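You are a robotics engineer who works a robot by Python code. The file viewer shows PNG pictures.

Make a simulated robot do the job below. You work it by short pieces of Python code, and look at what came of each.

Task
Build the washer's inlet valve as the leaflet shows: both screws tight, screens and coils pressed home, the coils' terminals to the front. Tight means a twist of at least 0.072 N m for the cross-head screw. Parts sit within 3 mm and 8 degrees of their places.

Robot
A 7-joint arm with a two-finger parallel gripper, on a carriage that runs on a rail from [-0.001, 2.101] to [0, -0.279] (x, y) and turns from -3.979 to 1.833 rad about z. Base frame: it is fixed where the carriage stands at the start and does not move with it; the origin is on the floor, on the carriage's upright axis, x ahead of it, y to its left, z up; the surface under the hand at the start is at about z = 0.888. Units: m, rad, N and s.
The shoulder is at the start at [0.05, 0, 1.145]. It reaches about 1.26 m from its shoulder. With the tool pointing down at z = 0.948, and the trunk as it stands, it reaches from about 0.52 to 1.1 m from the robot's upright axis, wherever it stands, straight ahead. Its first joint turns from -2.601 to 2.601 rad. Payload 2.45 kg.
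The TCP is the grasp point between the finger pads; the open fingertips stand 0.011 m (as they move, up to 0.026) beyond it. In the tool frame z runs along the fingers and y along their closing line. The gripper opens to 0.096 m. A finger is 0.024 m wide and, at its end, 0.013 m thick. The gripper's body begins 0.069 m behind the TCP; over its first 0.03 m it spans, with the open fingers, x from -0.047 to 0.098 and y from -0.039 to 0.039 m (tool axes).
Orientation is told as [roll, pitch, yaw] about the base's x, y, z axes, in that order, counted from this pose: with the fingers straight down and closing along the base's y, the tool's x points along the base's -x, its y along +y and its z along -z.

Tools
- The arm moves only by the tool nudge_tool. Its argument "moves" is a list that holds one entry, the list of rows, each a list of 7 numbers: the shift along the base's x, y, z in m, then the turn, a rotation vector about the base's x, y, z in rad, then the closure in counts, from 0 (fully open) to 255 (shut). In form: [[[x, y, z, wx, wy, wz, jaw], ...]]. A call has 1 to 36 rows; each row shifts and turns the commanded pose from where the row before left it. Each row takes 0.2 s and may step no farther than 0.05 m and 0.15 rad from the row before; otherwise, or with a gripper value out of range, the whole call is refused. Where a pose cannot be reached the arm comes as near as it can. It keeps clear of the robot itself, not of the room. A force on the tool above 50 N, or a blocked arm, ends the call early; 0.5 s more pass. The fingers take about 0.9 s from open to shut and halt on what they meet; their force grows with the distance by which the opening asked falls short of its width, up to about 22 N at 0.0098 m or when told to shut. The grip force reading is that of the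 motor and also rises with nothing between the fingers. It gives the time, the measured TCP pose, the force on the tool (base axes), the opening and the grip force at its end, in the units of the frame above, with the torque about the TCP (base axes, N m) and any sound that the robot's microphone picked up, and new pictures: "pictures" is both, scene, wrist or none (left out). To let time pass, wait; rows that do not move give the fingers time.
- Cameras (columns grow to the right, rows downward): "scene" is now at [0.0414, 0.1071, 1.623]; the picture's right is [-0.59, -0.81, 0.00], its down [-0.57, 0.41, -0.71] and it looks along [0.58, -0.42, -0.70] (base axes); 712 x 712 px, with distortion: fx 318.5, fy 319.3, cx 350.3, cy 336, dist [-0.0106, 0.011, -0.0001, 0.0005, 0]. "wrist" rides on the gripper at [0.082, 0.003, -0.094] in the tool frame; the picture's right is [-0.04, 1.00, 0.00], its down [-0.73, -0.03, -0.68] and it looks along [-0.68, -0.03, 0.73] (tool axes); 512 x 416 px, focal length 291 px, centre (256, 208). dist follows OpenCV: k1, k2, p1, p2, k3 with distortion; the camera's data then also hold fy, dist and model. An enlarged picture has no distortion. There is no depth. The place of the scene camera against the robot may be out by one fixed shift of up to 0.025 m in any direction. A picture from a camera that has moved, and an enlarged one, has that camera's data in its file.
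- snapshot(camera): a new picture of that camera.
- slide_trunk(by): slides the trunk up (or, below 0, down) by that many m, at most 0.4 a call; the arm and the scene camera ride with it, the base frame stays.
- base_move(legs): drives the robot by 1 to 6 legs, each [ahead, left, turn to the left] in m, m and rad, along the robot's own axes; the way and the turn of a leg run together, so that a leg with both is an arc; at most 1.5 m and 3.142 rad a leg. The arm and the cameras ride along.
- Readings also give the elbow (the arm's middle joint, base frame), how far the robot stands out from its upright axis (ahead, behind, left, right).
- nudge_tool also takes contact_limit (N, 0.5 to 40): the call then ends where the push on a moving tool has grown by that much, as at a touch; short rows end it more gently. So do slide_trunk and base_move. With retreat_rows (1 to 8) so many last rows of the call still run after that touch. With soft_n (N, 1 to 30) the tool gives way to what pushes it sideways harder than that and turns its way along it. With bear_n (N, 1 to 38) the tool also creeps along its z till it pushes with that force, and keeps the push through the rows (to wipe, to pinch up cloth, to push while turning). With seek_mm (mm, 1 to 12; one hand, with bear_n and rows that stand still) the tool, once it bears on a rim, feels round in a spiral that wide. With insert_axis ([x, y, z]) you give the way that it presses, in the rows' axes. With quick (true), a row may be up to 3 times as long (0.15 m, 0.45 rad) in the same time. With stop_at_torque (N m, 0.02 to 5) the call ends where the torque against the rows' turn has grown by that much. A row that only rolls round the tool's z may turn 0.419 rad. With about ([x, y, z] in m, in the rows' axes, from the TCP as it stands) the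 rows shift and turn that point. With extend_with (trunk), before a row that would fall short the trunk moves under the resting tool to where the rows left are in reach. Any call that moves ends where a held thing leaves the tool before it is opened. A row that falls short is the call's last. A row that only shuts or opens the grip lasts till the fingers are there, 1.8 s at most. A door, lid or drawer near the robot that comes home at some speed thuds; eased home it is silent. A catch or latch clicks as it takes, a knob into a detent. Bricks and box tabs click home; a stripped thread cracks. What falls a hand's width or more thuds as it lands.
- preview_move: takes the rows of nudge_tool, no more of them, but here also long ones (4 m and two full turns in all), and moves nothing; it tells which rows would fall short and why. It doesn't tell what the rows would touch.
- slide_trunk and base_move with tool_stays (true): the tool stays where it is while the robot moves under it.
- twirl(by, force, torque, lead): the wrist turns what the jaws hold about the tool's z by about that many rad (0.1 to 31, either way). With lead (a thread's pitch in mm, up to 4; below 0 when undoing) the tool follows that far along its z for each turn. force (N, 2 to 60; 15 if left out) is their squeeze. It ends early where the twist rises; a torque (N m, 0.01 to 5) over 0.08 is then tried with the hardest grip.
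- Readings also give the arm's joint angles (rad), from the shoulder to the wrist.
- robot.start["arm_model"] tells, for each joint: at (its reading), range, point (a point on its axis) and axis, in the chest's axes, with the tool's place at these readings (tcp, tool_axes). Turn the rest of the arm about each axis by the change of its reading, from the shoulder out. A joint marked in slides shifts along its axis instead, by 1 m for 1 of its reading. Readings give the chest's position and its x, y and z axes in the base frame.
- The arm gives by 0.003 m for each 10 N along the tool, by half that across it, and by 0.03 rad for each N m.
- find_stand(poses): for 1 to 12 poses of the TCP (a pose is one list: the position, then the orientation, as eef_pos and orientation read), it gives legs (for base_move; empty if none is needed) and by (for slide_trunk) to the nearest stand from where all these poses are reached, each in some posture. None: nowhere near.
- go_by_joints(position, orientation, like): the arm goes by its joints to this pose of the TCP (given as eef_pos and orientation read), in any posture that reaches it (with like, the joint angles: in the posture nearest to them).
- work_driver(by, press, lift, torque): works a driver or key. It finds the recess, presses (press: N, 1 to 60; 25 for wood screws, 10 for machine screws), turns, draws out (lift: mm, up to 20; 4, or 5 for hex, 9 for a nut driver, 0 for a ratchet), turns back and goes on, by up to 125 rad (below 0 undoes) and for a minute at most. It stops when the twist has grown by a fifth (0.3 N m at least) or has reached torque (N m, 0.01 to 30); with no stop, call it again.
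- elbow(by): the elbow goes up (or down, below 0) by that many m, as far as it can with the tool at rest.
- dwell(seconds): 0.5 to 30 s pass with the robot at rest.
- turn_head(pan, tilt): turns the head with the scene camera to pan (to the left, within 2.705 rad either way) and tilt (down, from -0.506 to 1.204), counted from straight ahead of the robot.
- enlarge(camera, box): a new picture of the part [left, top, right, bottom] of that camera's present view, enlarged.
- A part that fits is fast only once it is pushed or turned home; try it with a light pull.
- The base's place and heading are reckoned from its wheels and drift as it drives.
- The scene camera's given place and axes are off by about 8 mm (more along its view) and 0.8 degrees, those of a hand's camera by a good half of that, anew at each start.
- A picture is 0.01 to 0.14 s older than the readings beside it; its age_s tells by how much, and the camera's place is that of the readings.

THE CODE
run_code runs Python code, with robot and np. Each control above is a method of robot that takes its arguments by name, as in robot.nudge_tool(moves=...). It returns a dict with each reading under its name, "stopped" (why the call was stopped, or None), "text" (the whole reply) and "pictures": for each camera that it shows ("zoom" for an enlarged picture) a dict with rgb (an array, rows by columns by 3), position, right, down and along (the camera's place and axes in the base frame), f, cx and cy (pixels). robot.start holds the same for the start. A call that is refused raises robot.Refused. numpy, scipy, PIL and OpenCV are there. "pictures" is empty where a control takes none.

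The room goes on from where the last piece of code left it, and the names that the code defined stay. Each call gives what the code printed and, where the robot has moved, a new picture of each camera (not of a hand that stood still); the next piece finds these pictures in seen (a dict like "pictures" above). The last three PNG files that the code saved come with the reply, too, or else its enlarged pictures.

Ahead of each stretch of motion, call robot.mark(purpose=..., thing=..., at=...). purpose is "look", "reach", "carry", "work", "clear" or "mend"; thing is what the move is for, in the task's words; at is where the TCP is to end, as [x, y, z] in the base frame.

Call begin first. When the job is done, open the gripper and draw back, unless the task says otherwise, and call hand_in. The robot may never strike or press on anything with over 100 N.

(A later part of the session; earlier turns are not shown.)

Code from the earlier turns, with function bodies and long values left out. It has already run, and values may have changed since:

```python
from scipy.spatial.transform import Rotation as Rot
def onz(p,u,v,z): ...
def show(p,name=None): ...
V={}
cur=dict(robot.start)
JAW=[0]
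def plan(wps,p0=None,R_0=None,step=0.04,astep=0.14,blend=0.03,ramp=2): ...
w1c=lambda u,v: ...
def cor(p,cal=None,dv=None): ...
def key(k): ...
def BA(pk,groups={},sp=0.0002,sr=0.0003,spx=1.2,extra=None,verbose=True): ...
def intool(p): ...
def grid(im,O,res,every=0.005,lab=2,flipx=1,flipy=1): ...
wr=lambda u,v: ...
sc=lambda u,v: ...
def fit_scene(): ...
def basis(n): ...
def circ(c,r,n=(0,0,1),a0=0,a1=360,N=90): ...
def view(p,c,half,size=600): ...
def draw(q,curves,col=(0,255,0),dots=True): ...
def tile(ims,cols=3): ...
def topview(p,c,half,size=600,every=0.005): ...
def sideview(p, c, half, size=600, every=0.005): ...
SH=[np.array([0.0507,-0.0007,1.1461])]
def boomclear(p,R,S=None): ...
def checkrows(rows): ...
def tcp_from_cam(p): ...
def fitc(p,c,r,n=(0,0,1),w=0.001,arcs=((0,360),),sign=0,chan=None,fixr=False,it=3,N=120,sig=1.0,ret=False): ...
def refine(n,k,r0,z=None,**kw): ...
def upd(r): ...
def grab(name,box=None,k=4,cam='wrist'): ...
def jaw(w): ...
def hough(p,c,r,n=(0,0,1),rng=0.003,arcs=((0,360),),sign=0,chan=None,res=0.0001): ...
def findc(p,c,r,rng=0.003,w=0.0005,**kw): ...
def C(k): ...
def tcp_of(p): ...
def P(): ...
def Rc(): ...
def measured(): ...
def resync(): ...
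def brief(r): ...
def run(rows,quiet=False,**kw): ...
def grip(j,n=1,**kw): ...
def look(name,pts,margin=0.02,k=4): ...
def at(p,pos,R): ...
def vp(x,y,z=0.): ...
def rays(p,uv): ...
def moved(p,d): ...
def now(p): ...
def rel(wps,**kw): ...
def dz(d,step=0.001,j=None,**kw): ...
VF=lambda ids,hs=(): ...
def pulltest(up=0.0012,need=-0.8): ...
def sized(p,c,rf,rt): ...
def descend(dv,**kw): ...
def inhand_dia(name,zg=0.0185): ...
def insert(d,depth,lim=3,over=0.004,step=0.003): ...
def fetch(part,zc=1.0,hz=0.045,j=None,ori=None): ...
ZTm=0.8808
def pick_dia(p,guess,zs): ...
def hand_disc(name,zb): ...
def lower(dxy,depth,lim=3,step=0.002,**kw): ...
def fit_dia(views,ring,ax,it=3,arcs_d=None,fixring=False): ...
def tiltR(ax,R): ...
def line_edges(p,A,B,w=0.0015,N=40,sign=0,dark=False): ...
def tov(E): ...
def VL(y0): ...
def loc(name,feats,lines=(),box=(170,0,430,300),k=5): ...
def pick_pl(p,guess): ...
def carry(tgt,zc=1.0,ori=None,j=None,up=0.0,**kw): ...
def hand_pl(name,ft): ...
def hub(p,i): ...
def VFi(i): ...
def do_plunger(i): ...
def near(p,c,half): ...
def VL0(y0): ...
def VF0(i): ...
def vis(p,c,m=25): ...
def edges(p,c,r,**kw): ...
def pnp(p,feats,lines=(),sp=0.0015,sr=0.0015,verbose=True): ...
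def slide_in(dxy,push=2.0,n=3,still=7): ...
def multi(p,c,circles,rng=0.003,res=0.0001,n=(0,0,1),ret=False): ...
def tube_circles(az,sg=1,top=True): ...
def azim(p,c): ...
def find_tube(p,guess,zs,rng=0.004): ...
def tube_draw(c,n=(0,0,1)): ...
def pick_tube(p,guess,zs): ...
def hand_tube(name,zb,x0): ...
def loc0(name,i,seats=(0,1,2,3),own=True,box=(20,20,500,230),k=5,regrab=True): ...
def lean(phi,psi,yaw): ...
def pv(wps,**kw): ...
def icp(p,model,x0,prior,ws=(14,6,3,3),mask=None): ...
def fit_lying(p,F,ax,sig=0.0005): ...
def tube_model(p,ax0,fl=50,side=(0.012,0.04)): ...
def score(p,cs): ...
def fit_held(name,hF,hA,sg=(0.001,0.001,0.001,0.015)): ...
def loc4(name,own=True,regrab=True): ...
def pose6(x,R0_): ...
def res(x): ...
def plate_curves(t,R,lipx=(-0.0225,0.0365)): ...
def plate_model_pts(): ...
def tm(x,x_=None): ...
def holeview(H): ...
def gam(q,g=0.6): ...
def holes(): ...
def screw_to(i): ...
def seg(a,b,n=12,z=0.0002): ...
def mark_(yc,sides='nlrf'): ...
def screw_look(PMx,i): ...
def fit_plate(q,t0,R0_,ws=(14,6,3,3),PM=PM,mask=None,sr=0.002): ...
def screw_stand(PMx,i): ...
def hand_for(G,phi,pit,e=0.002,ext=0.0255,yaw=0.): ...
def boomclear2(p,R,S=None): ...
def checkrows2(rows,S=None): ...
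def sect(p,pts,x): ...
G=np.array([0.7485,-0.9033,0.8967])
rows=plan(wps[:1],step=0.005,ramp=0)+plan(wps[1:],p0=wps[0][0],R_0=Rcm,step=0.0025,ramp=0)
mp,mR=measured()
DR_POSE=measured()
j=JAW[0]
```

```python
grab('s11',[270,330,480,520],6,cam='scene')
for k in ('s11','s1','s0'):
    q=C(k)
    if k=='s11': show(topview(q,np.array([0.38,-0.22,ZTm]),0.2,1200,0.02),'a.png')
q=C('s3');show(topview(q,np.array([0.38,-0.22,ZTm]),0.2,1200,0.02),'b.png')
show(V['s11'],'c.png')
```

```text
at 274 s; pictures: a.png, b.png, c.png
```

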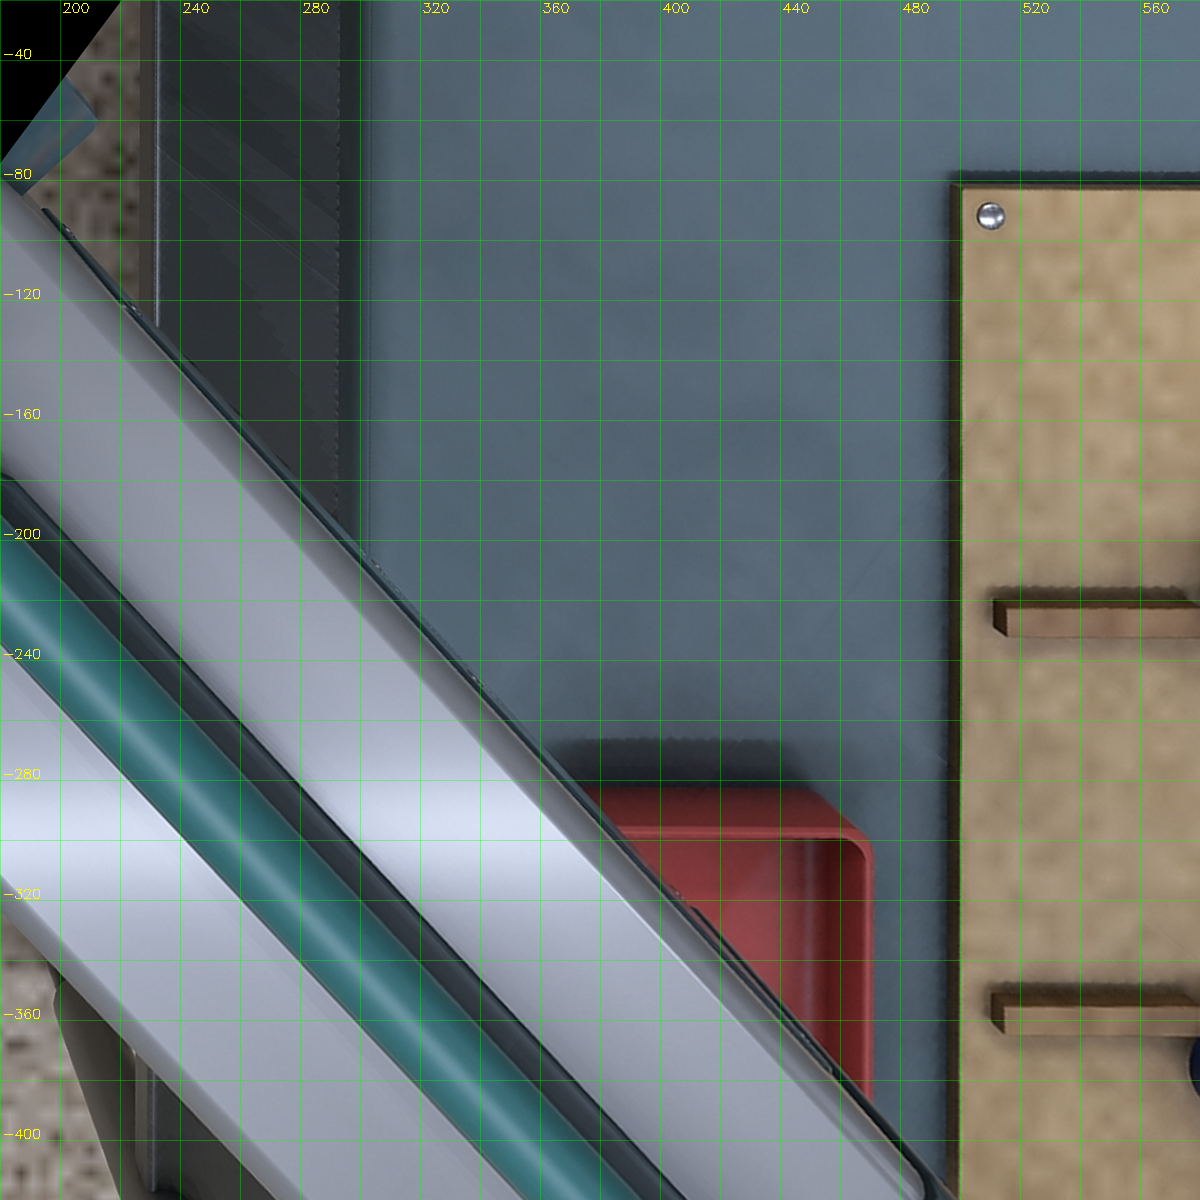

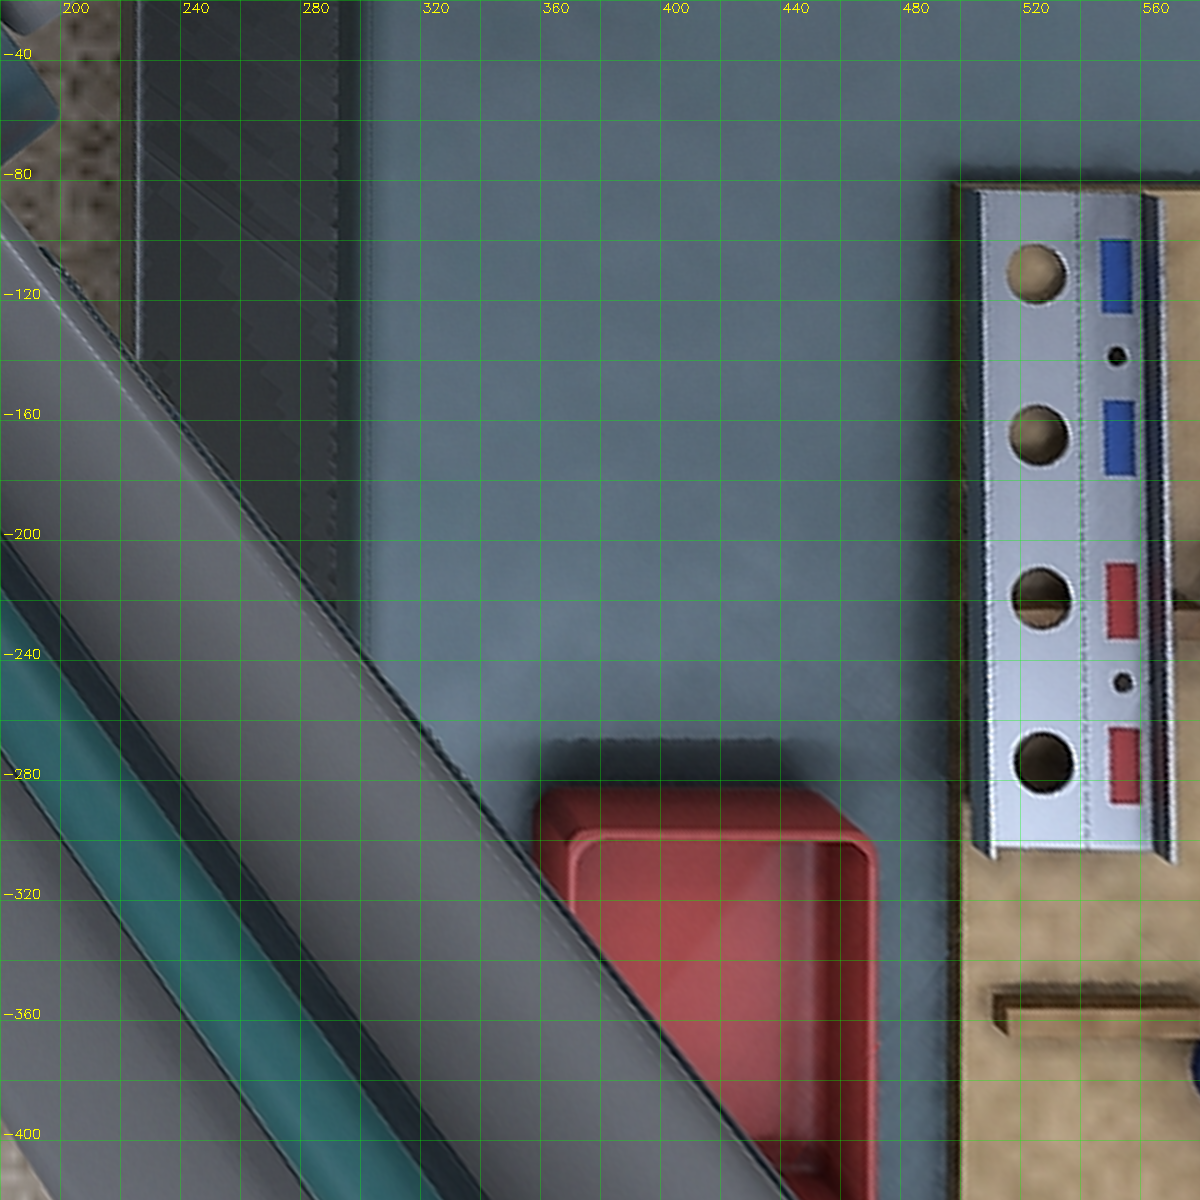

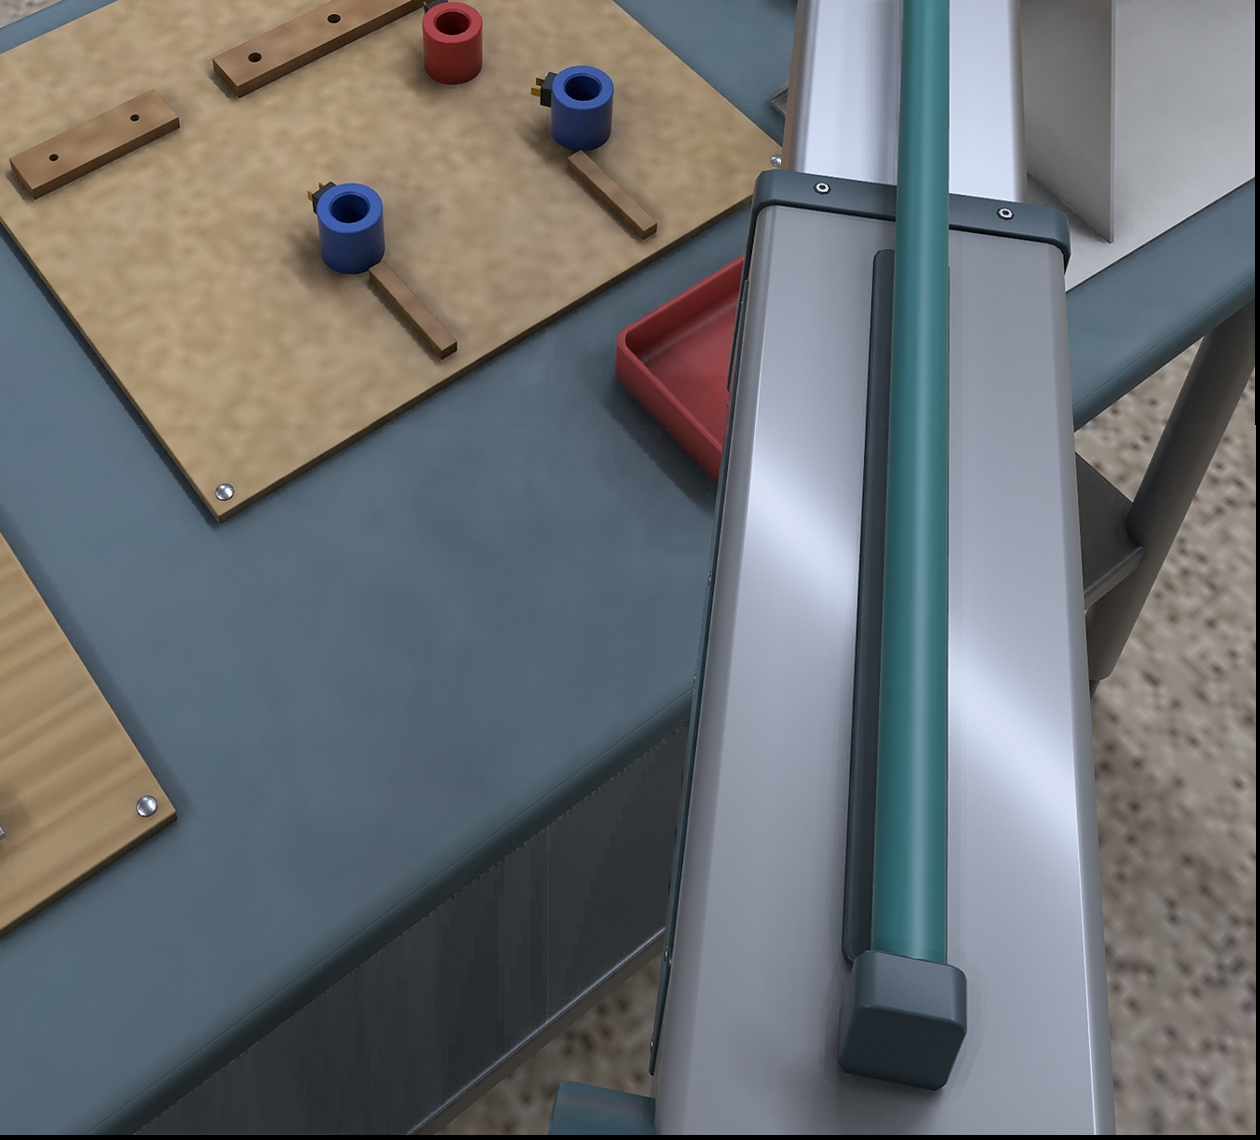

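```python
def ik(p,R,S=None):
    S=SH[0] if S is None else S
    W=np.array(p)-R[:,2]*0.2166;d=W-S;L=np.linalg.norm(d);e=d/L
    q1=np.arctan2(-d[1],d[0]);pitch=np.arcsin(e[2]);lat=np.cross([0,0,1],e);lat/=np.linalg.norm(lat);up=np.cross(e,lat)
    z=R[:,2];q6=-np.arccos(e@z);zp=z-e*(e@z);zp/=np.linalg.norm(zp)
    q5=np.arctan2(zp@lat,-zp@up)
    a6=Rot.from_rotvec(e*q5).apply(-lat);y0=-a6
    q7=np.arctan2(np.cross(y0,R[:,1])@z,y0@R[:,1])
    return np.array([np.degrees(q1),np.degrees(pitch),L*1000,np.degrees(q5),np.degrees(q6),np.degrees(q7)]),W
print(ik(*measured())[0],np.degrees(cur['joint angles']))
def poses_of(rows,p=None,R=None):
    p=P() if p is None else p;R=Rc() if R is None else R;out=[]
    for r_ in rows:
        p=p+r_[:3];R=Rot.from_rotvec(r_[3:6]).as_matrix()@R;out.append((p,R))
    return out
Rz=lambda a:Rot.from_rotvec([0,0,a]).as_matrix()
pD,RD=DR_POSE
TIPt=RD.T@(np.array([0.5705,-0.903,0.8865])-pD);Gt=RD.T@(G-pD);print(TIPt,Gt)
TH=np.radians(33);G2=np.array([0.312,-0.252,G[2]])
RS=Rz(TH-np.pi)@RD;pS=G2-RS@Gt
def leanR(yawdeg,phideg): return Rz(np.radians(yawdeg))@Rot.from_rotvec([np.radians(31.4-phideg),0,0]).as_matrix()@RD
wps=[((0.750,-0.835,1.02),leanR(0,25),None),((0.72,-0.62,1.04),leanR(-50,8),None),((0.56,-0.36,1.03),leanR(-105,5),None),((0.385,-0.275,0.995),leanR(-143,14),None),(pS+[0.002,0,0.028],leanR(-147,28),None),(pS+[0,0,0.008],RS,None)]
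rows=plan(wps,step=0.035,astep=0.13,blend=0.05,ramp=3);print(len(rows),checkrows2(rows))
np.set_printoptions(linewidth=200)
for p_,R_ in poses_of(rows): j_,W=ik(p_,R_);print(j_.round(0),'tcp',p_.round(3),'tip',(p_+R_@TIPt).round(3),'W',W.round(3),round(boomclear2(p_,R_)[0],3))
print(robot.preview_move(moves=[rows])['text'])
```

```text
[  47.2347   -4.7721 1030.6525  -23.2694  -63.2068  -39.2591] [ 47.2117  85.1988  16.272   16.272  -23.3194 -63.1972 -39.1903]
[0.1784 0.0015 0.0319] [0.0003 0.0003 0.0231]
31 (np.float64(0.0142), np.float64(1.03), np.float64(0.4803))
[  47.   -4. 1030.  -23.  -64.  -40.] tcp [ 0.749 -0.863  0.941] tip [ 0.571 -0.874  0.91 ] W [ 0.749 -0.752  1.127] 0.014
[  47.   -3. 1028.  -22.  -66.  -40.] tcp [ 0.749 -0.857  0.957] tip [ 0.571 -0.868  0.926] W [ 0.749 -0.751  1.145] 0.022
[  47.   -2. 1025.  -20.  -69.  -41.] tcp [ 0.749 -0.849  0.98 ] tip [ 0.571 -0.858  0.95 ] W [ 0.75  -0.748  1.172] 0.029
[  47.   -0. 1018.  -18.  -72.  -42.] tcp [ 0.749 -0.833  1.007] tip [ 0.571 -0.842  0.975] W [ 0.749 -0.74   1.202] 0.039
[  46.    1. 1010.  -17.  -76.  -37.] tcp [ 0.747 -0.811  1.02 ] tip [ 0.569 -0.802  0.987] W [ 0.752 -0.726  1.219] 0.05
[ 45.   1. 998. -17. -79. -30.] tcp [ 0.743 -0.783  1.025] tip [ 0.568 -0.752  0.989] W [ 0.754 -0.707  1.227] 0.06
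[ 44.   2. 985. -16. -82. -23.] tcp [ 0.739 -0.754  1.028] tip [ 0.569 -0.701  0.99 ] W [ 0.755 -0.687  1.233] 0.067
[ 43.   2. 971. -15. -85. -16.] tcp [ 0.735 -0.725  1.03 ] tip [ 0.574 -0.65   0.992] W [ 0.755 -0.668  1.238] 0.073
[ 43.   2. 957. -13. -88.  -9.] tcp [ 0.73  -0.695  1.033] tip [ 0.58  -0.601  0.996] W [ 0.753 -0.649  1.243] 0.081
[ 42.   3. 943. -11. -91.  -1.] tcp [ 0.726 -0.666  1.036] tip [ 0.589 -0.553  1.   ] W [ 0.75  -0.63   1.248] 0.089
[ 41.   3. 926.  -9. -93.   6.] tcp [ 0.72  -0.637  1.038] tip [ 0.598 -0.508  1.004] W [ 0.744 -0.612  1.252] 0.095
[ 41.   3. 904.  -8. -95.  13.] tcp [ 0.71  -0.608  1.039] tip [ 0.603 -0.465  1.006] W [ 0.733 -0.59   1.253] 0.101
[ 40.   3. 875.  -7. -95.  19.] tcp [ 0.694 -0.578  1.038] tip [ 0.604 -0.425  1.006] W [ 0.718 -0.564  1.253] 0.121
[ 40.   3. 845.  -7. -96.  26.] tcp [ 0.677 -0.55   1.037] tip [ 0.603 -0.388  1.004] W [ 0.7   -0.538  1.252] 0.126
[ 39.   3. 815.  -6. -97.  33.] tcp [ 0.659 -0.521  1.036] tip [ 0.603 -0.352  1.003] W [ 0.683 -0.512  1.251] 0.131
[ 38.   3. 785.  -5. -97.  40.] tcp [ 0.641 -0.492  1.035] tip [ 0.604 -0.318  1.002] W [ 0.665 -0.486  1.25 ] 0.137
[ 38.   4. 754.  -4. -98.  46.] tcp [ 0.624 -0.463  1.034] tip [ 0.605 -0.286  1.001] W [ 0.646 -0.46   1.249] 0.143
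[ 37.   4. 723.  -4. -98.  53.] tcp [ 0.606 -0.435  1.033] tip [ 0.606 -0.256  1.   ] W [ 0.627 -0.433  1.248] 0.15
[ 36.   4. 692.  -3. -98.  60.] tcp [ 0.588 -0.406  1.032] tip [ 0.608 -0.229  0.999] W [ 0.608 -0.407  1.247] 0.132
[ 36.   4. 661.  -2. -98.  67.] tcp [ 0.569 -0.379  1.03 ] tip [ 0.607 -0.205  0.998] W [ 0.588 -0.383  1.246] 0.137
[ 35.   4. 632.  -1. -99.  74.] tcp [ 0.545 -0.357  1.027] tip [ 0.602 -0.188  0.995] W [ 0.565 -0.364  1.242] 0.138
[  36.    3.  605.   -1. -100.   80.] tcp [ 0.518 -0.34   1.022] tip [ 0.593 -0.177  0.991] W [ 0.541 -0.352  1.237] 0.134
[  37.    3.  578.   -0. -101.   85.] tcp [ 0.488 -0.325  1.016] tip [ 0.58  -0.172  0.986] W [ 0.514 -0.344  1.23 ] 0.124
[  38.    2.  551.    1. -102.   91.] tcp [ 0.458 -0.311  1.01 ] tip [ 0.566 -0.168  0.98 ] W [ 0.487 -0.336  1.223] 0.113
[  39.    1.  524.    2. -103.   96.] tcp [ 0.428 -0.296  1.004] tip [ 0.551 -0.166  0.973] W [ 0.458 -0.328  1.216] 0.1
[  40.    0.  497.    3. -103.  102.] tcp [ 0.399 -0.282  0.996] tip [ 0.535 -0.167  0.965] W [ 0.43  -0.321  1.207] 1.0
[  42.   -2.  483.    4. -105.  103.] tcp [ 0.371 -0.273  0.983] tip [ 0.513 -0.165  0.951] W [ 0.407 -0.324  1.19 ] 1.0
[  45.   -5.  480.    5. -107.  103.] tcp [ 0.344 -0.267  0.963] tip [ 0.487 -0.16   0.932] W [ 0.391 -0.336  1.163] 1.0
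[  47.   -7.  480.    5. -109.  102.] tcp [ 0.324 -0.263  0.948] tip [ 0.469 -0.157  0.917] W [ 0.378 -0.345  1.141] 1.0
[  47.  -10.  488.    5. -110.  102.] tcp [ 0.319 -0.262  0.933] tip [ 0.463 -0.156  0.903] W [ 0.377 -0.352  1.121] 1.0
[  47.  -11.  494.    5. -110.  101.] tcp [ 0.318 -0.262  0.925] tip [ 0.461 -0.155  0.895] W [ 0.379 -0.356  1.11 ] 1.0
every row is in reach
at 274 s; pictures: scene, wrist
```

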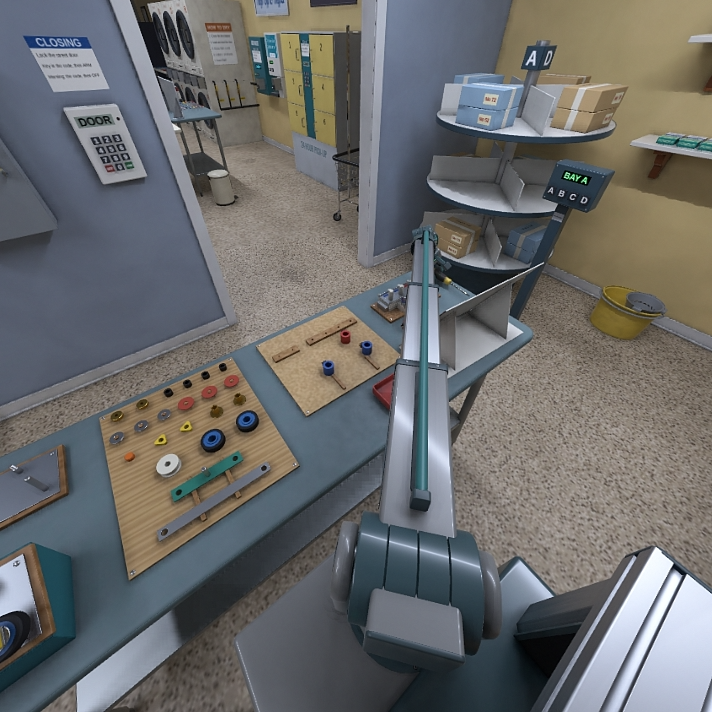

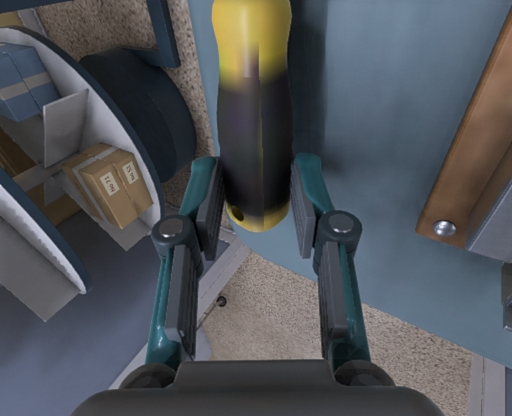

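```python
carry_rows=rows
def behind(axis):
    z=np.array(axis,float);z/=np.linalg.norm(z);x=np.array([0,0,1.])-z*z[2];x/=np.linalg.norm(x);return np.c_[x,np.cross(z,x),z]
ax=RS@(TIPt-Gt);ax/=np.linalg.norm(ax);RH=behind(ax)
butt=G2-ax*0.027;pH=butt+ax*0.035;preH=butt-ax*0.040
print(ik(pH,RH),ik(preH,RH))
def arc_rows(pA,RA,pB,RB,bulge=np.zeros(3),Lmin=0.472,n=None,jA=None,jB=None,ramp=2):
    """slerp the hand, with the wrist kept at least Lmin from the shoulder"""
    rv=Rot.from_matrix(RB@RA.T).as_rotvec();n=n or int(np.ceil(np.linalg.norm(rv)/0.12))+2
    w=np.array([min(1,(i+1)/(ramp+1),(n-i)/(ramp+1)) for i in range(n)]);ss=np.cumsum(w)/w.sum()
    rows=[];pp,Rp=pA,RA
    for s in ss:
        R=Rot.from_rotvec(rv*s).as_matrix()@RA;p=pA+(pB-pA)*s+np.array(bulge)*4*s*(1-s)
        d=p-R[:,2]*0.2166-SH[0];L=np.linalg.norm(d)
        if L<Lmin and s<0.999: p=p+d/L*(Lmin-L)
        rows.append([*map(float,p-pp),*map(float,Rot.from_matrix(R@Rp.T).as_rotvec()),JAW[0] if jA is None else int(round(jA+(jB-jA)*s))]);pp,Rp=p,R
    return rows
pA=pS-RS[:,2]*0.032
rws=arc_rows(pA,RS,preH,RH,bulge=[-0.02,-0.03,0.015])
for p_,R_ in poses_of(rws,pA,RS): j_,W=ik(p_,R_);print(j_.round(0),'tcp',p_.round(3),'ftip',(p_+R_[:,2]*0.025).round(3),'W',W.round(3),round(boomclear2(p_,R_)[0],3))
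seq=[(w[0],w[1]) for w in wps]+[(pA,RS)]+poses_of(rws,pA,RS)+[(pH,RH),(pH+[0,-0.01,0.03],RH)]
print(pv(seq))
```

```text
(array([  76.6713,  -38.0488,  477.285 ,   75.0479, -103.1878,   49.6472]), array([ 0.1371, -0.3651,  0.9086])) (array([  86.6509,  -35.4527,  499.7593,   69.0656, -111.5896,   49.6472]), array([ 0.0743, -0.4058,  0.9129]))
[  49.   -8.  504.    7. -112.  100.] tcp [ 0.324 -0.279  0.944] ftip [ 0.317 -0.268  0.923] W [ 0.377 -0.376  1.131] 1.0
[  52.   -8.  497.    9. -110.   98.] tcp [ 0.317 -0.285  0.945] ftip [ 0.312 -0.273  0.923] W [ 0.355 -0.386  1.132] 1.0
[  56.   -8.  490.   13. -109.   94.] tcp [ 0.307 -0.292  0.945] ftip [ 0.305 -0.28   0.924] W [ 0.323 -0.4    1.132] 1.0
[  60.   -9.  484.   18. -108.   90.] tcp [ 0.298 -0.299  0.945] ftip [ 0.299 -0.286  0.923] W [ 0.291 -0.412  1.129] 1.0
[  64.  -10.  479.   23. -107.   86.] tcp [ 0.29  -0.304  0.944] ftip [ 0.294 -0.29   0.923] W [ 0.26  -0.422  1.123] 1.0
[  67.  -11.  476.   27. -106.   82.] tcp [ 0.283 -0.308  0.942] ftip [ 0.289 -0.294  0.923] W [ 0.231 -0.431  1.113] 1.0
[  71.  -12.  474.   32. -105.   78.] tcp [ 0.277 -0.311  0.94 ] ftip [ 0.285 -0.296  0.922] W [ 0.204 -0.437  1.1  ] 1.0
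[  74.  -14.  474.   37. -105.   74.] tcp [ 0.271 -0.312  0.937] ftip [ 0.282 -0.297  0.92 ] W [ 0.178 -0.44   1.085] 1.0
[  77.  -17.  475.   42. -106.   71.] tcp [ 0.267 -0.312  0.934] ftip [ 0.28  -0.297  0.919] W [ 0.155 -0.442  1.067] 1.0
[  79.  -19.  476.   46. -106.   67.] tcp [ 0.263 -0.311  0.93 ] ftip [ 0.278 -0.296  0.916] W [ 0.134 -0.441  1.046] 0.212
[  81.  -22.  479.   51. -107.   63.] tcp [ 0.26  -0.309  0.925] ftip [ 0.276 -0.294  0.914] W [ 0.116 -0.439  1.023] 0.237
[  83.  -25.  483.   56. -108.   60.] tcp [ 0.258 -0.306  0.92 ] ftip [ 0.276 -0.291  0.911] W [ 0.101 -0.434  0.998] 0.263
[  85.  -28.  487.   60. -109.   56.] tcp [ 0.256 -0.301  0.914] ftip [ 0.276 -0.287  0.908] W [ 0.089 -0.426  0.971] 0.285
[  86.  -32.  493.   65. -110.   53.] tcp [ 0.256 -0.295  0.908] ftip [ 0.276 -0.281  0.904] W [ 0.08  -0.417  0.943] 0.306
[  86.  -34.  497.   68. -111.   51.] tcp [ 0.256 -0.291  0.903] ftip [ 0.276 -0.277  0.901] W [ 0.076 -0.41   0.923] 0.318
[  87.  -35.  500.   69. -112.   50.] tcp [ 0.256 -0.288  0.901] ftip [ 0.277 -0.275  0.899] W [ 0.074 -0.406  0.913] 0.324
every row is in reach
at 274 s; pictures: scene, wrist
```

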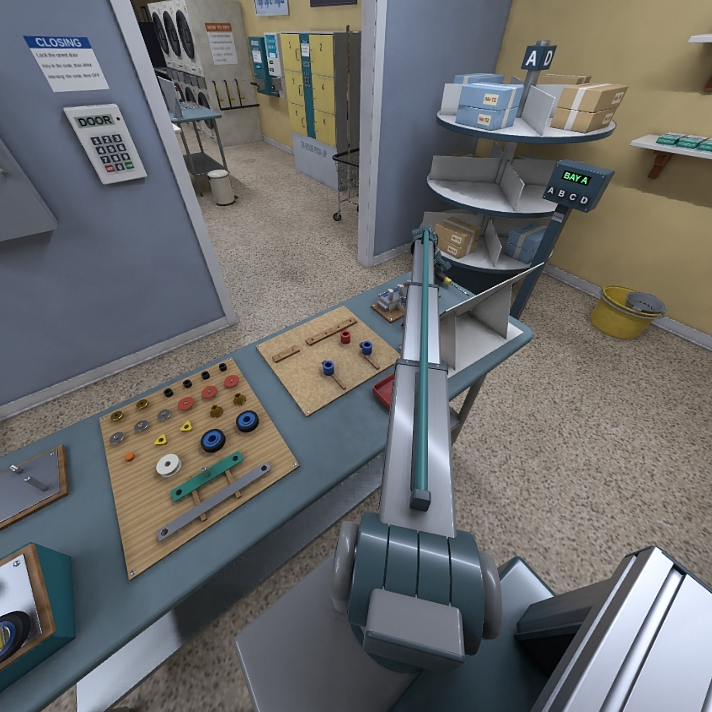

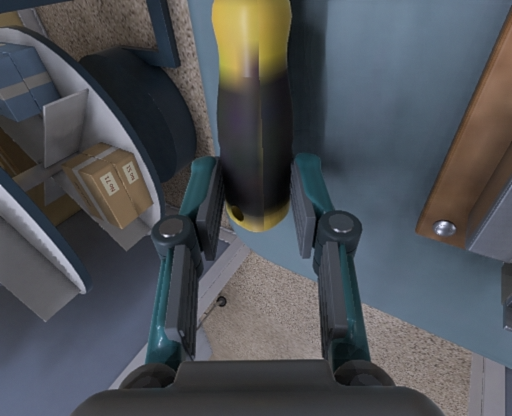

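```python
robot.mark(purpose='carry',thing='screwdriver',at=[float(x) for x in pS])
r=run(carry_rows)
grab('g',[60,0,460,330],3);show(V['g'],'a.png')
grab('s10',[310,370,430,490],8,cam='scene');show(V['s10'],'b.png')
```

```text
t 281.1 cmd [ 0.3181 -0.262   0.9246] meas-cmd mm [-0.1  0.9 -0.3] mrad [0.3 1.2 0.7] F [-0.4, -0.7, -1.0] T [-0.03, 0.04, -0.04] open 0.0336 grip 21.8 stopped None
at 281 s; pictures: scene, wrist, a.png, b.png
```

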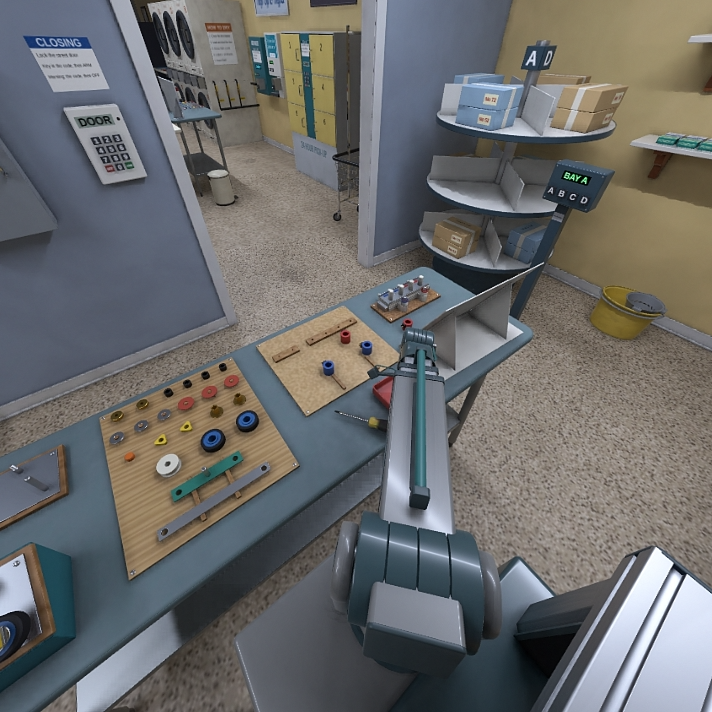

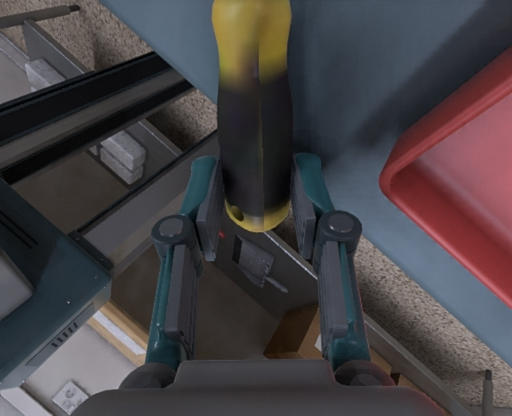

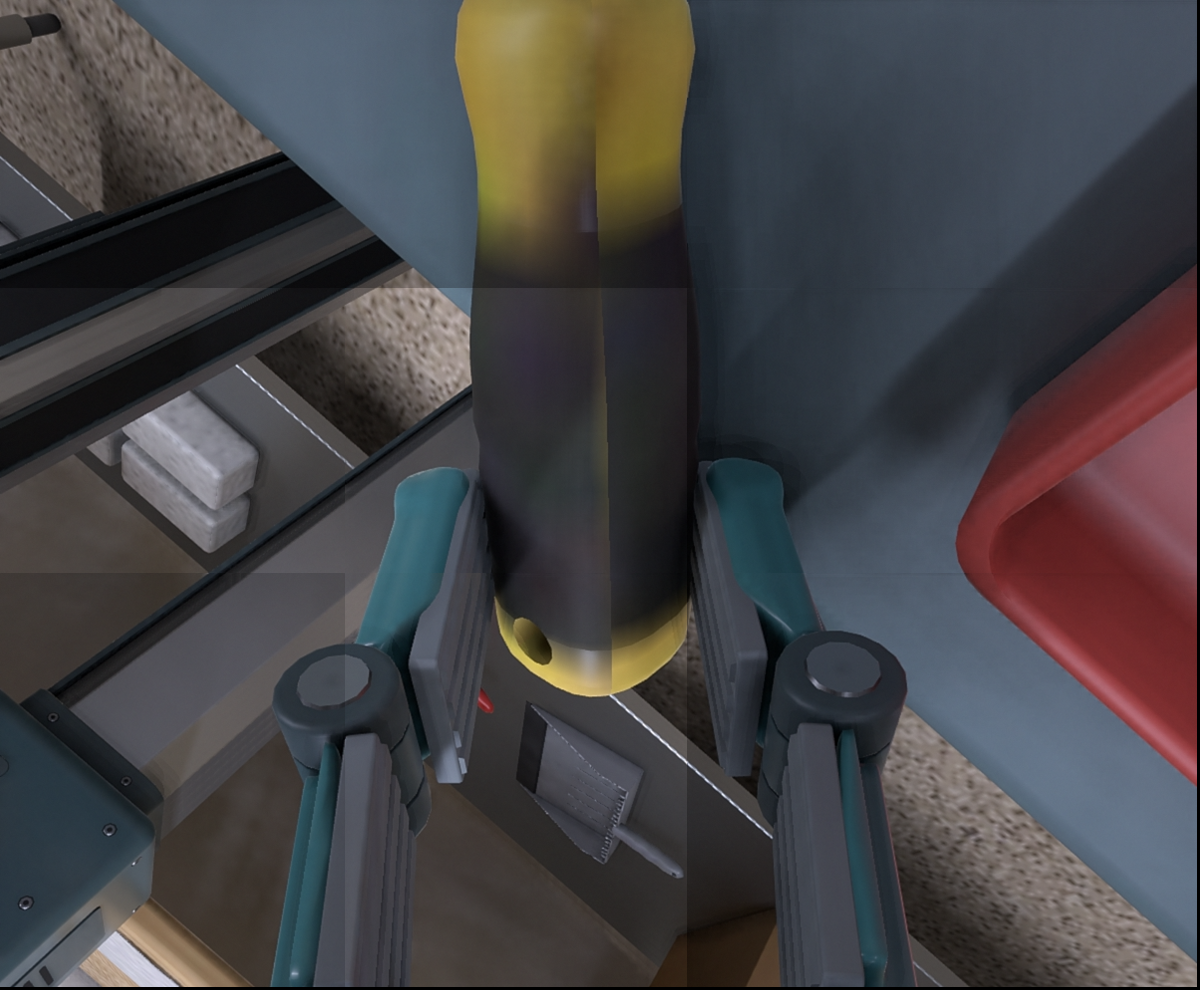

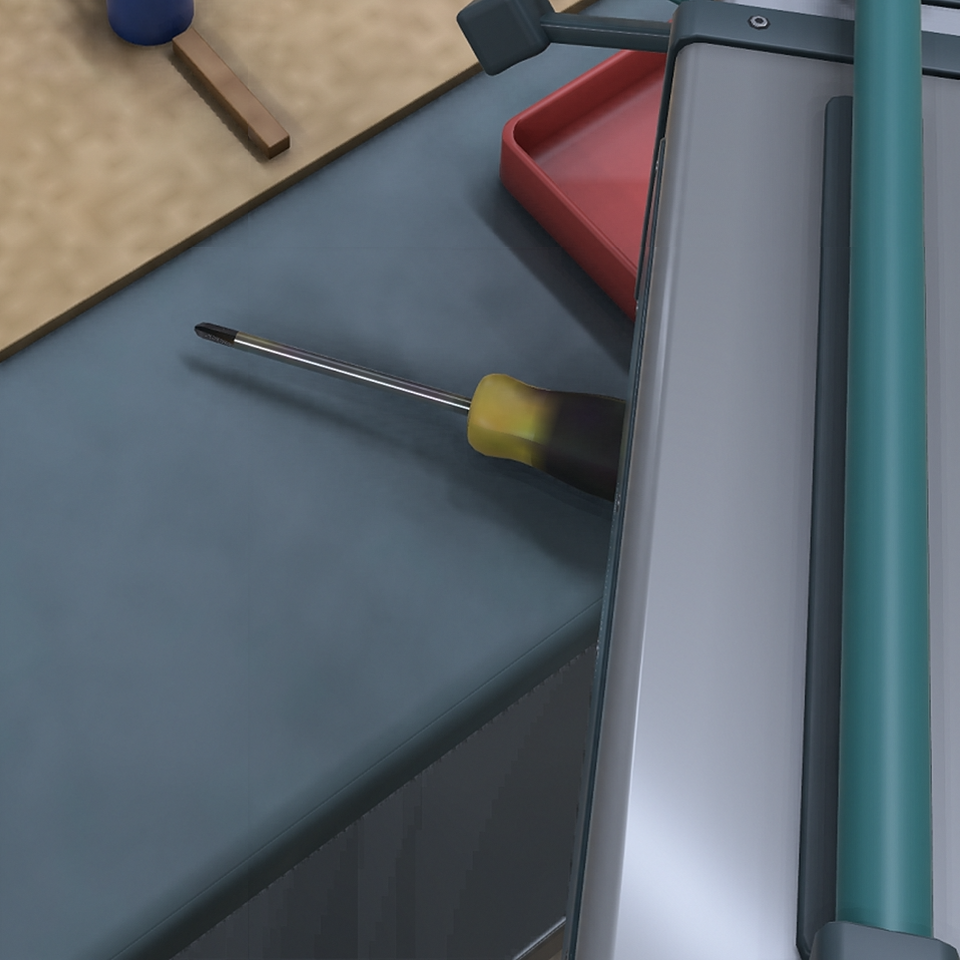

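```python
q=now(V['g'])
for u,v in((113,0),(470,315),(1190,962),(905,708)): print(onz(q,u,v,ZTm-0.001))
print('tray',onz(q,958,545,ZTm+0.028),onz(q,1015,412,ZTm))
mp,mR=measured();print(mp+mR@Gt)
r=lower((0,0),0.012,lim=2.0,step=0.0015)
mp,mR=measured();print(mp+mR@Gt)
grab('g',[150,0,370,270],5);show(V['g'],'a.png')
grab('s10',[310,370,430,490],8,cam='scene');show(V['s10'],'b.png')
```

```text
[ 0.3067 -0.12    0.8798]
[ 0.3067 -0.2074  0.8798]
[ 0.3043 -0.3895  0.8798]
[ 0.3049 -0.3169  0.8798]
tray [ 0.3573 -0.2882  0.9088] [ 0.3602 -0.286   0.8808]
[ 0.3119 -0.2511  0.9044]
t 283.0 cmd [ 0.3183 -0.2616  0.9167] meas-cmd mm [0. 0. 0.] mrad [0. 0. 0.] F [-0.8, -0.1, -0.6] T [-0.01, -0.02, 0.04] open 0.0336 grip 22.3 stopped stopped in row 7: the force on the tool changed by as much as was asked; the commanded pose now lies on the row's line, as far along as the tool got
   stopped in row 7: the force on the tool changed by as much as was asked; the commanded pose now lies on the row's line, as far along as the tool got
[ 0.3122 -0.2516  0.8967]
at 283 s; pictures: scene, wrist, a.png, b.png
```

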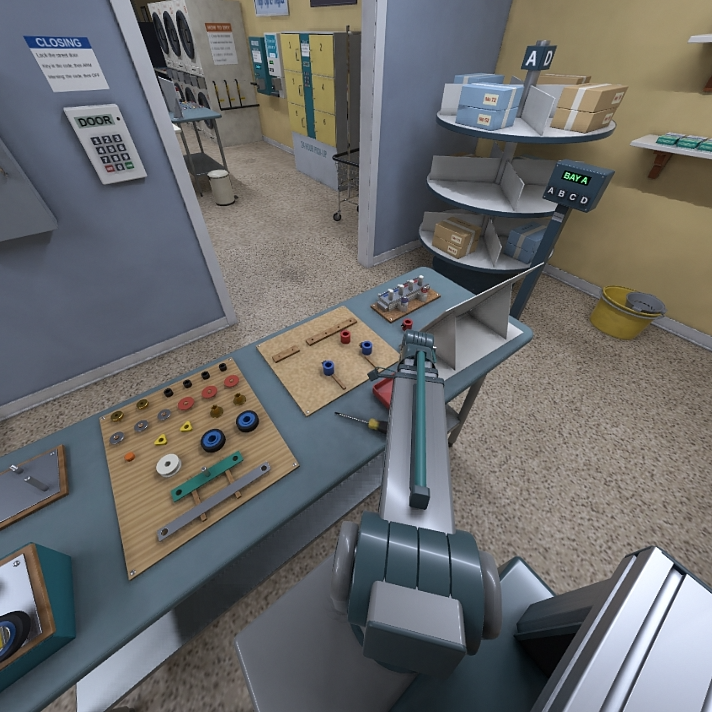

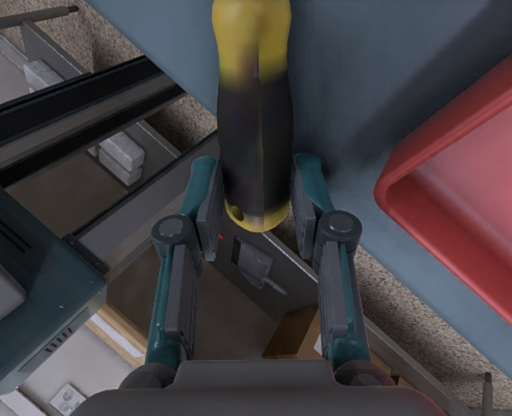

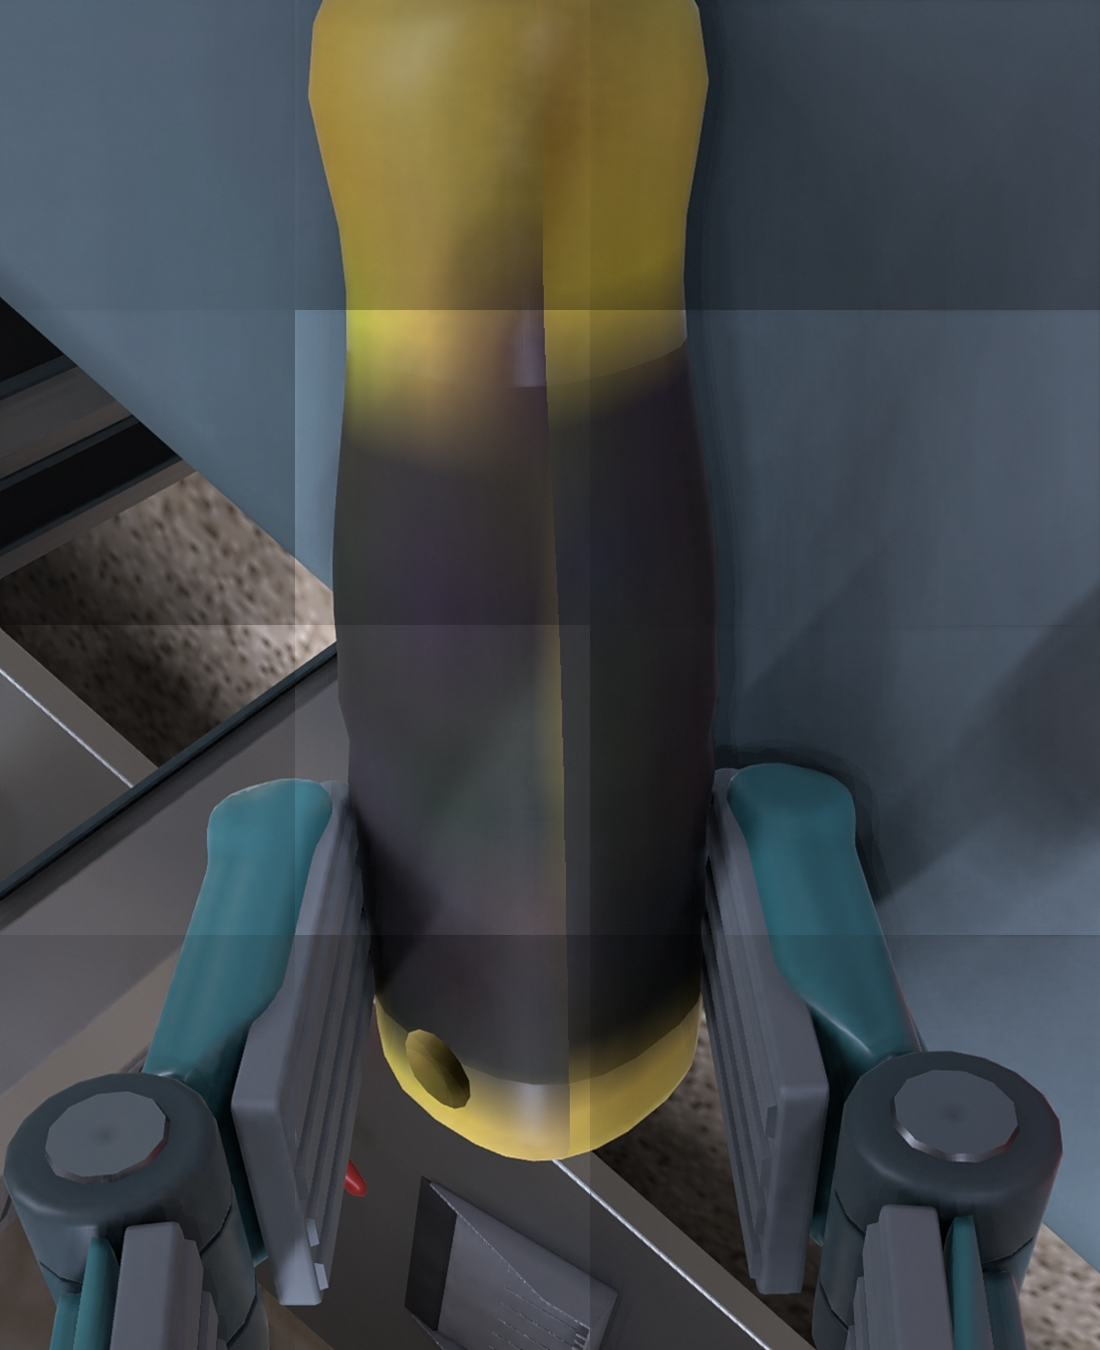

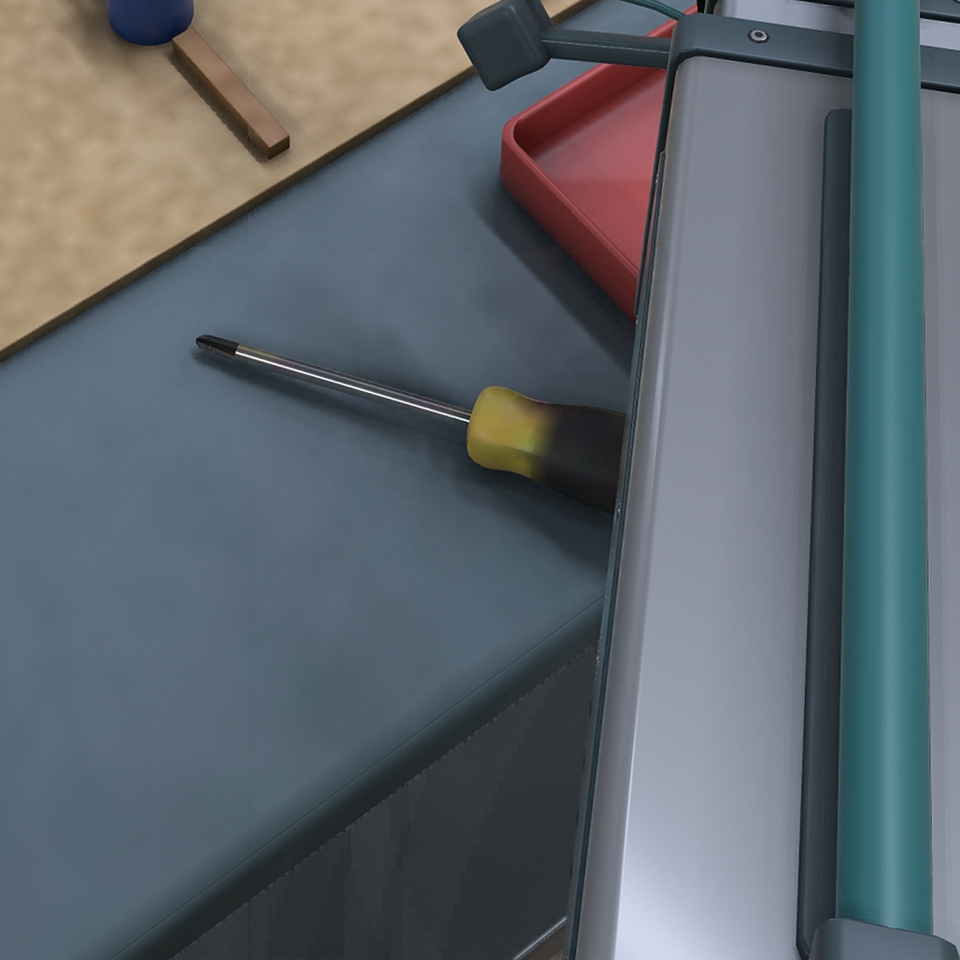

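```python
robot.mark(purpose='clear',thing='screwdriver',at=[float(x) for x in P()-Rc()[:,2]*0.032])
SET_POSE=measured()
r=run([[0,0,0,0,0,0,157]]*3)
grab('g',[150,0,370,270],5);show(V['g'],'a.png')
grab('s10',[310,370,430,490],8,cam='scene');show(V['s10'],'b.png')
```

```text
t 284.0 cmd [ 0.3183 -0.2616  0.9167] meas-cmd mm [0.4 0.5 0. ] mrad [-0.1  0.1 -0. ] F [0.4, 0.1, -0.8] T [0.02, 0.01, 0.03] open 0.0366 grip 0.1 stopped None
   mean force: [-0.25, 0.11, 0.22]
at 284 s; pictures: scene, wrist, a.png, b.png
```

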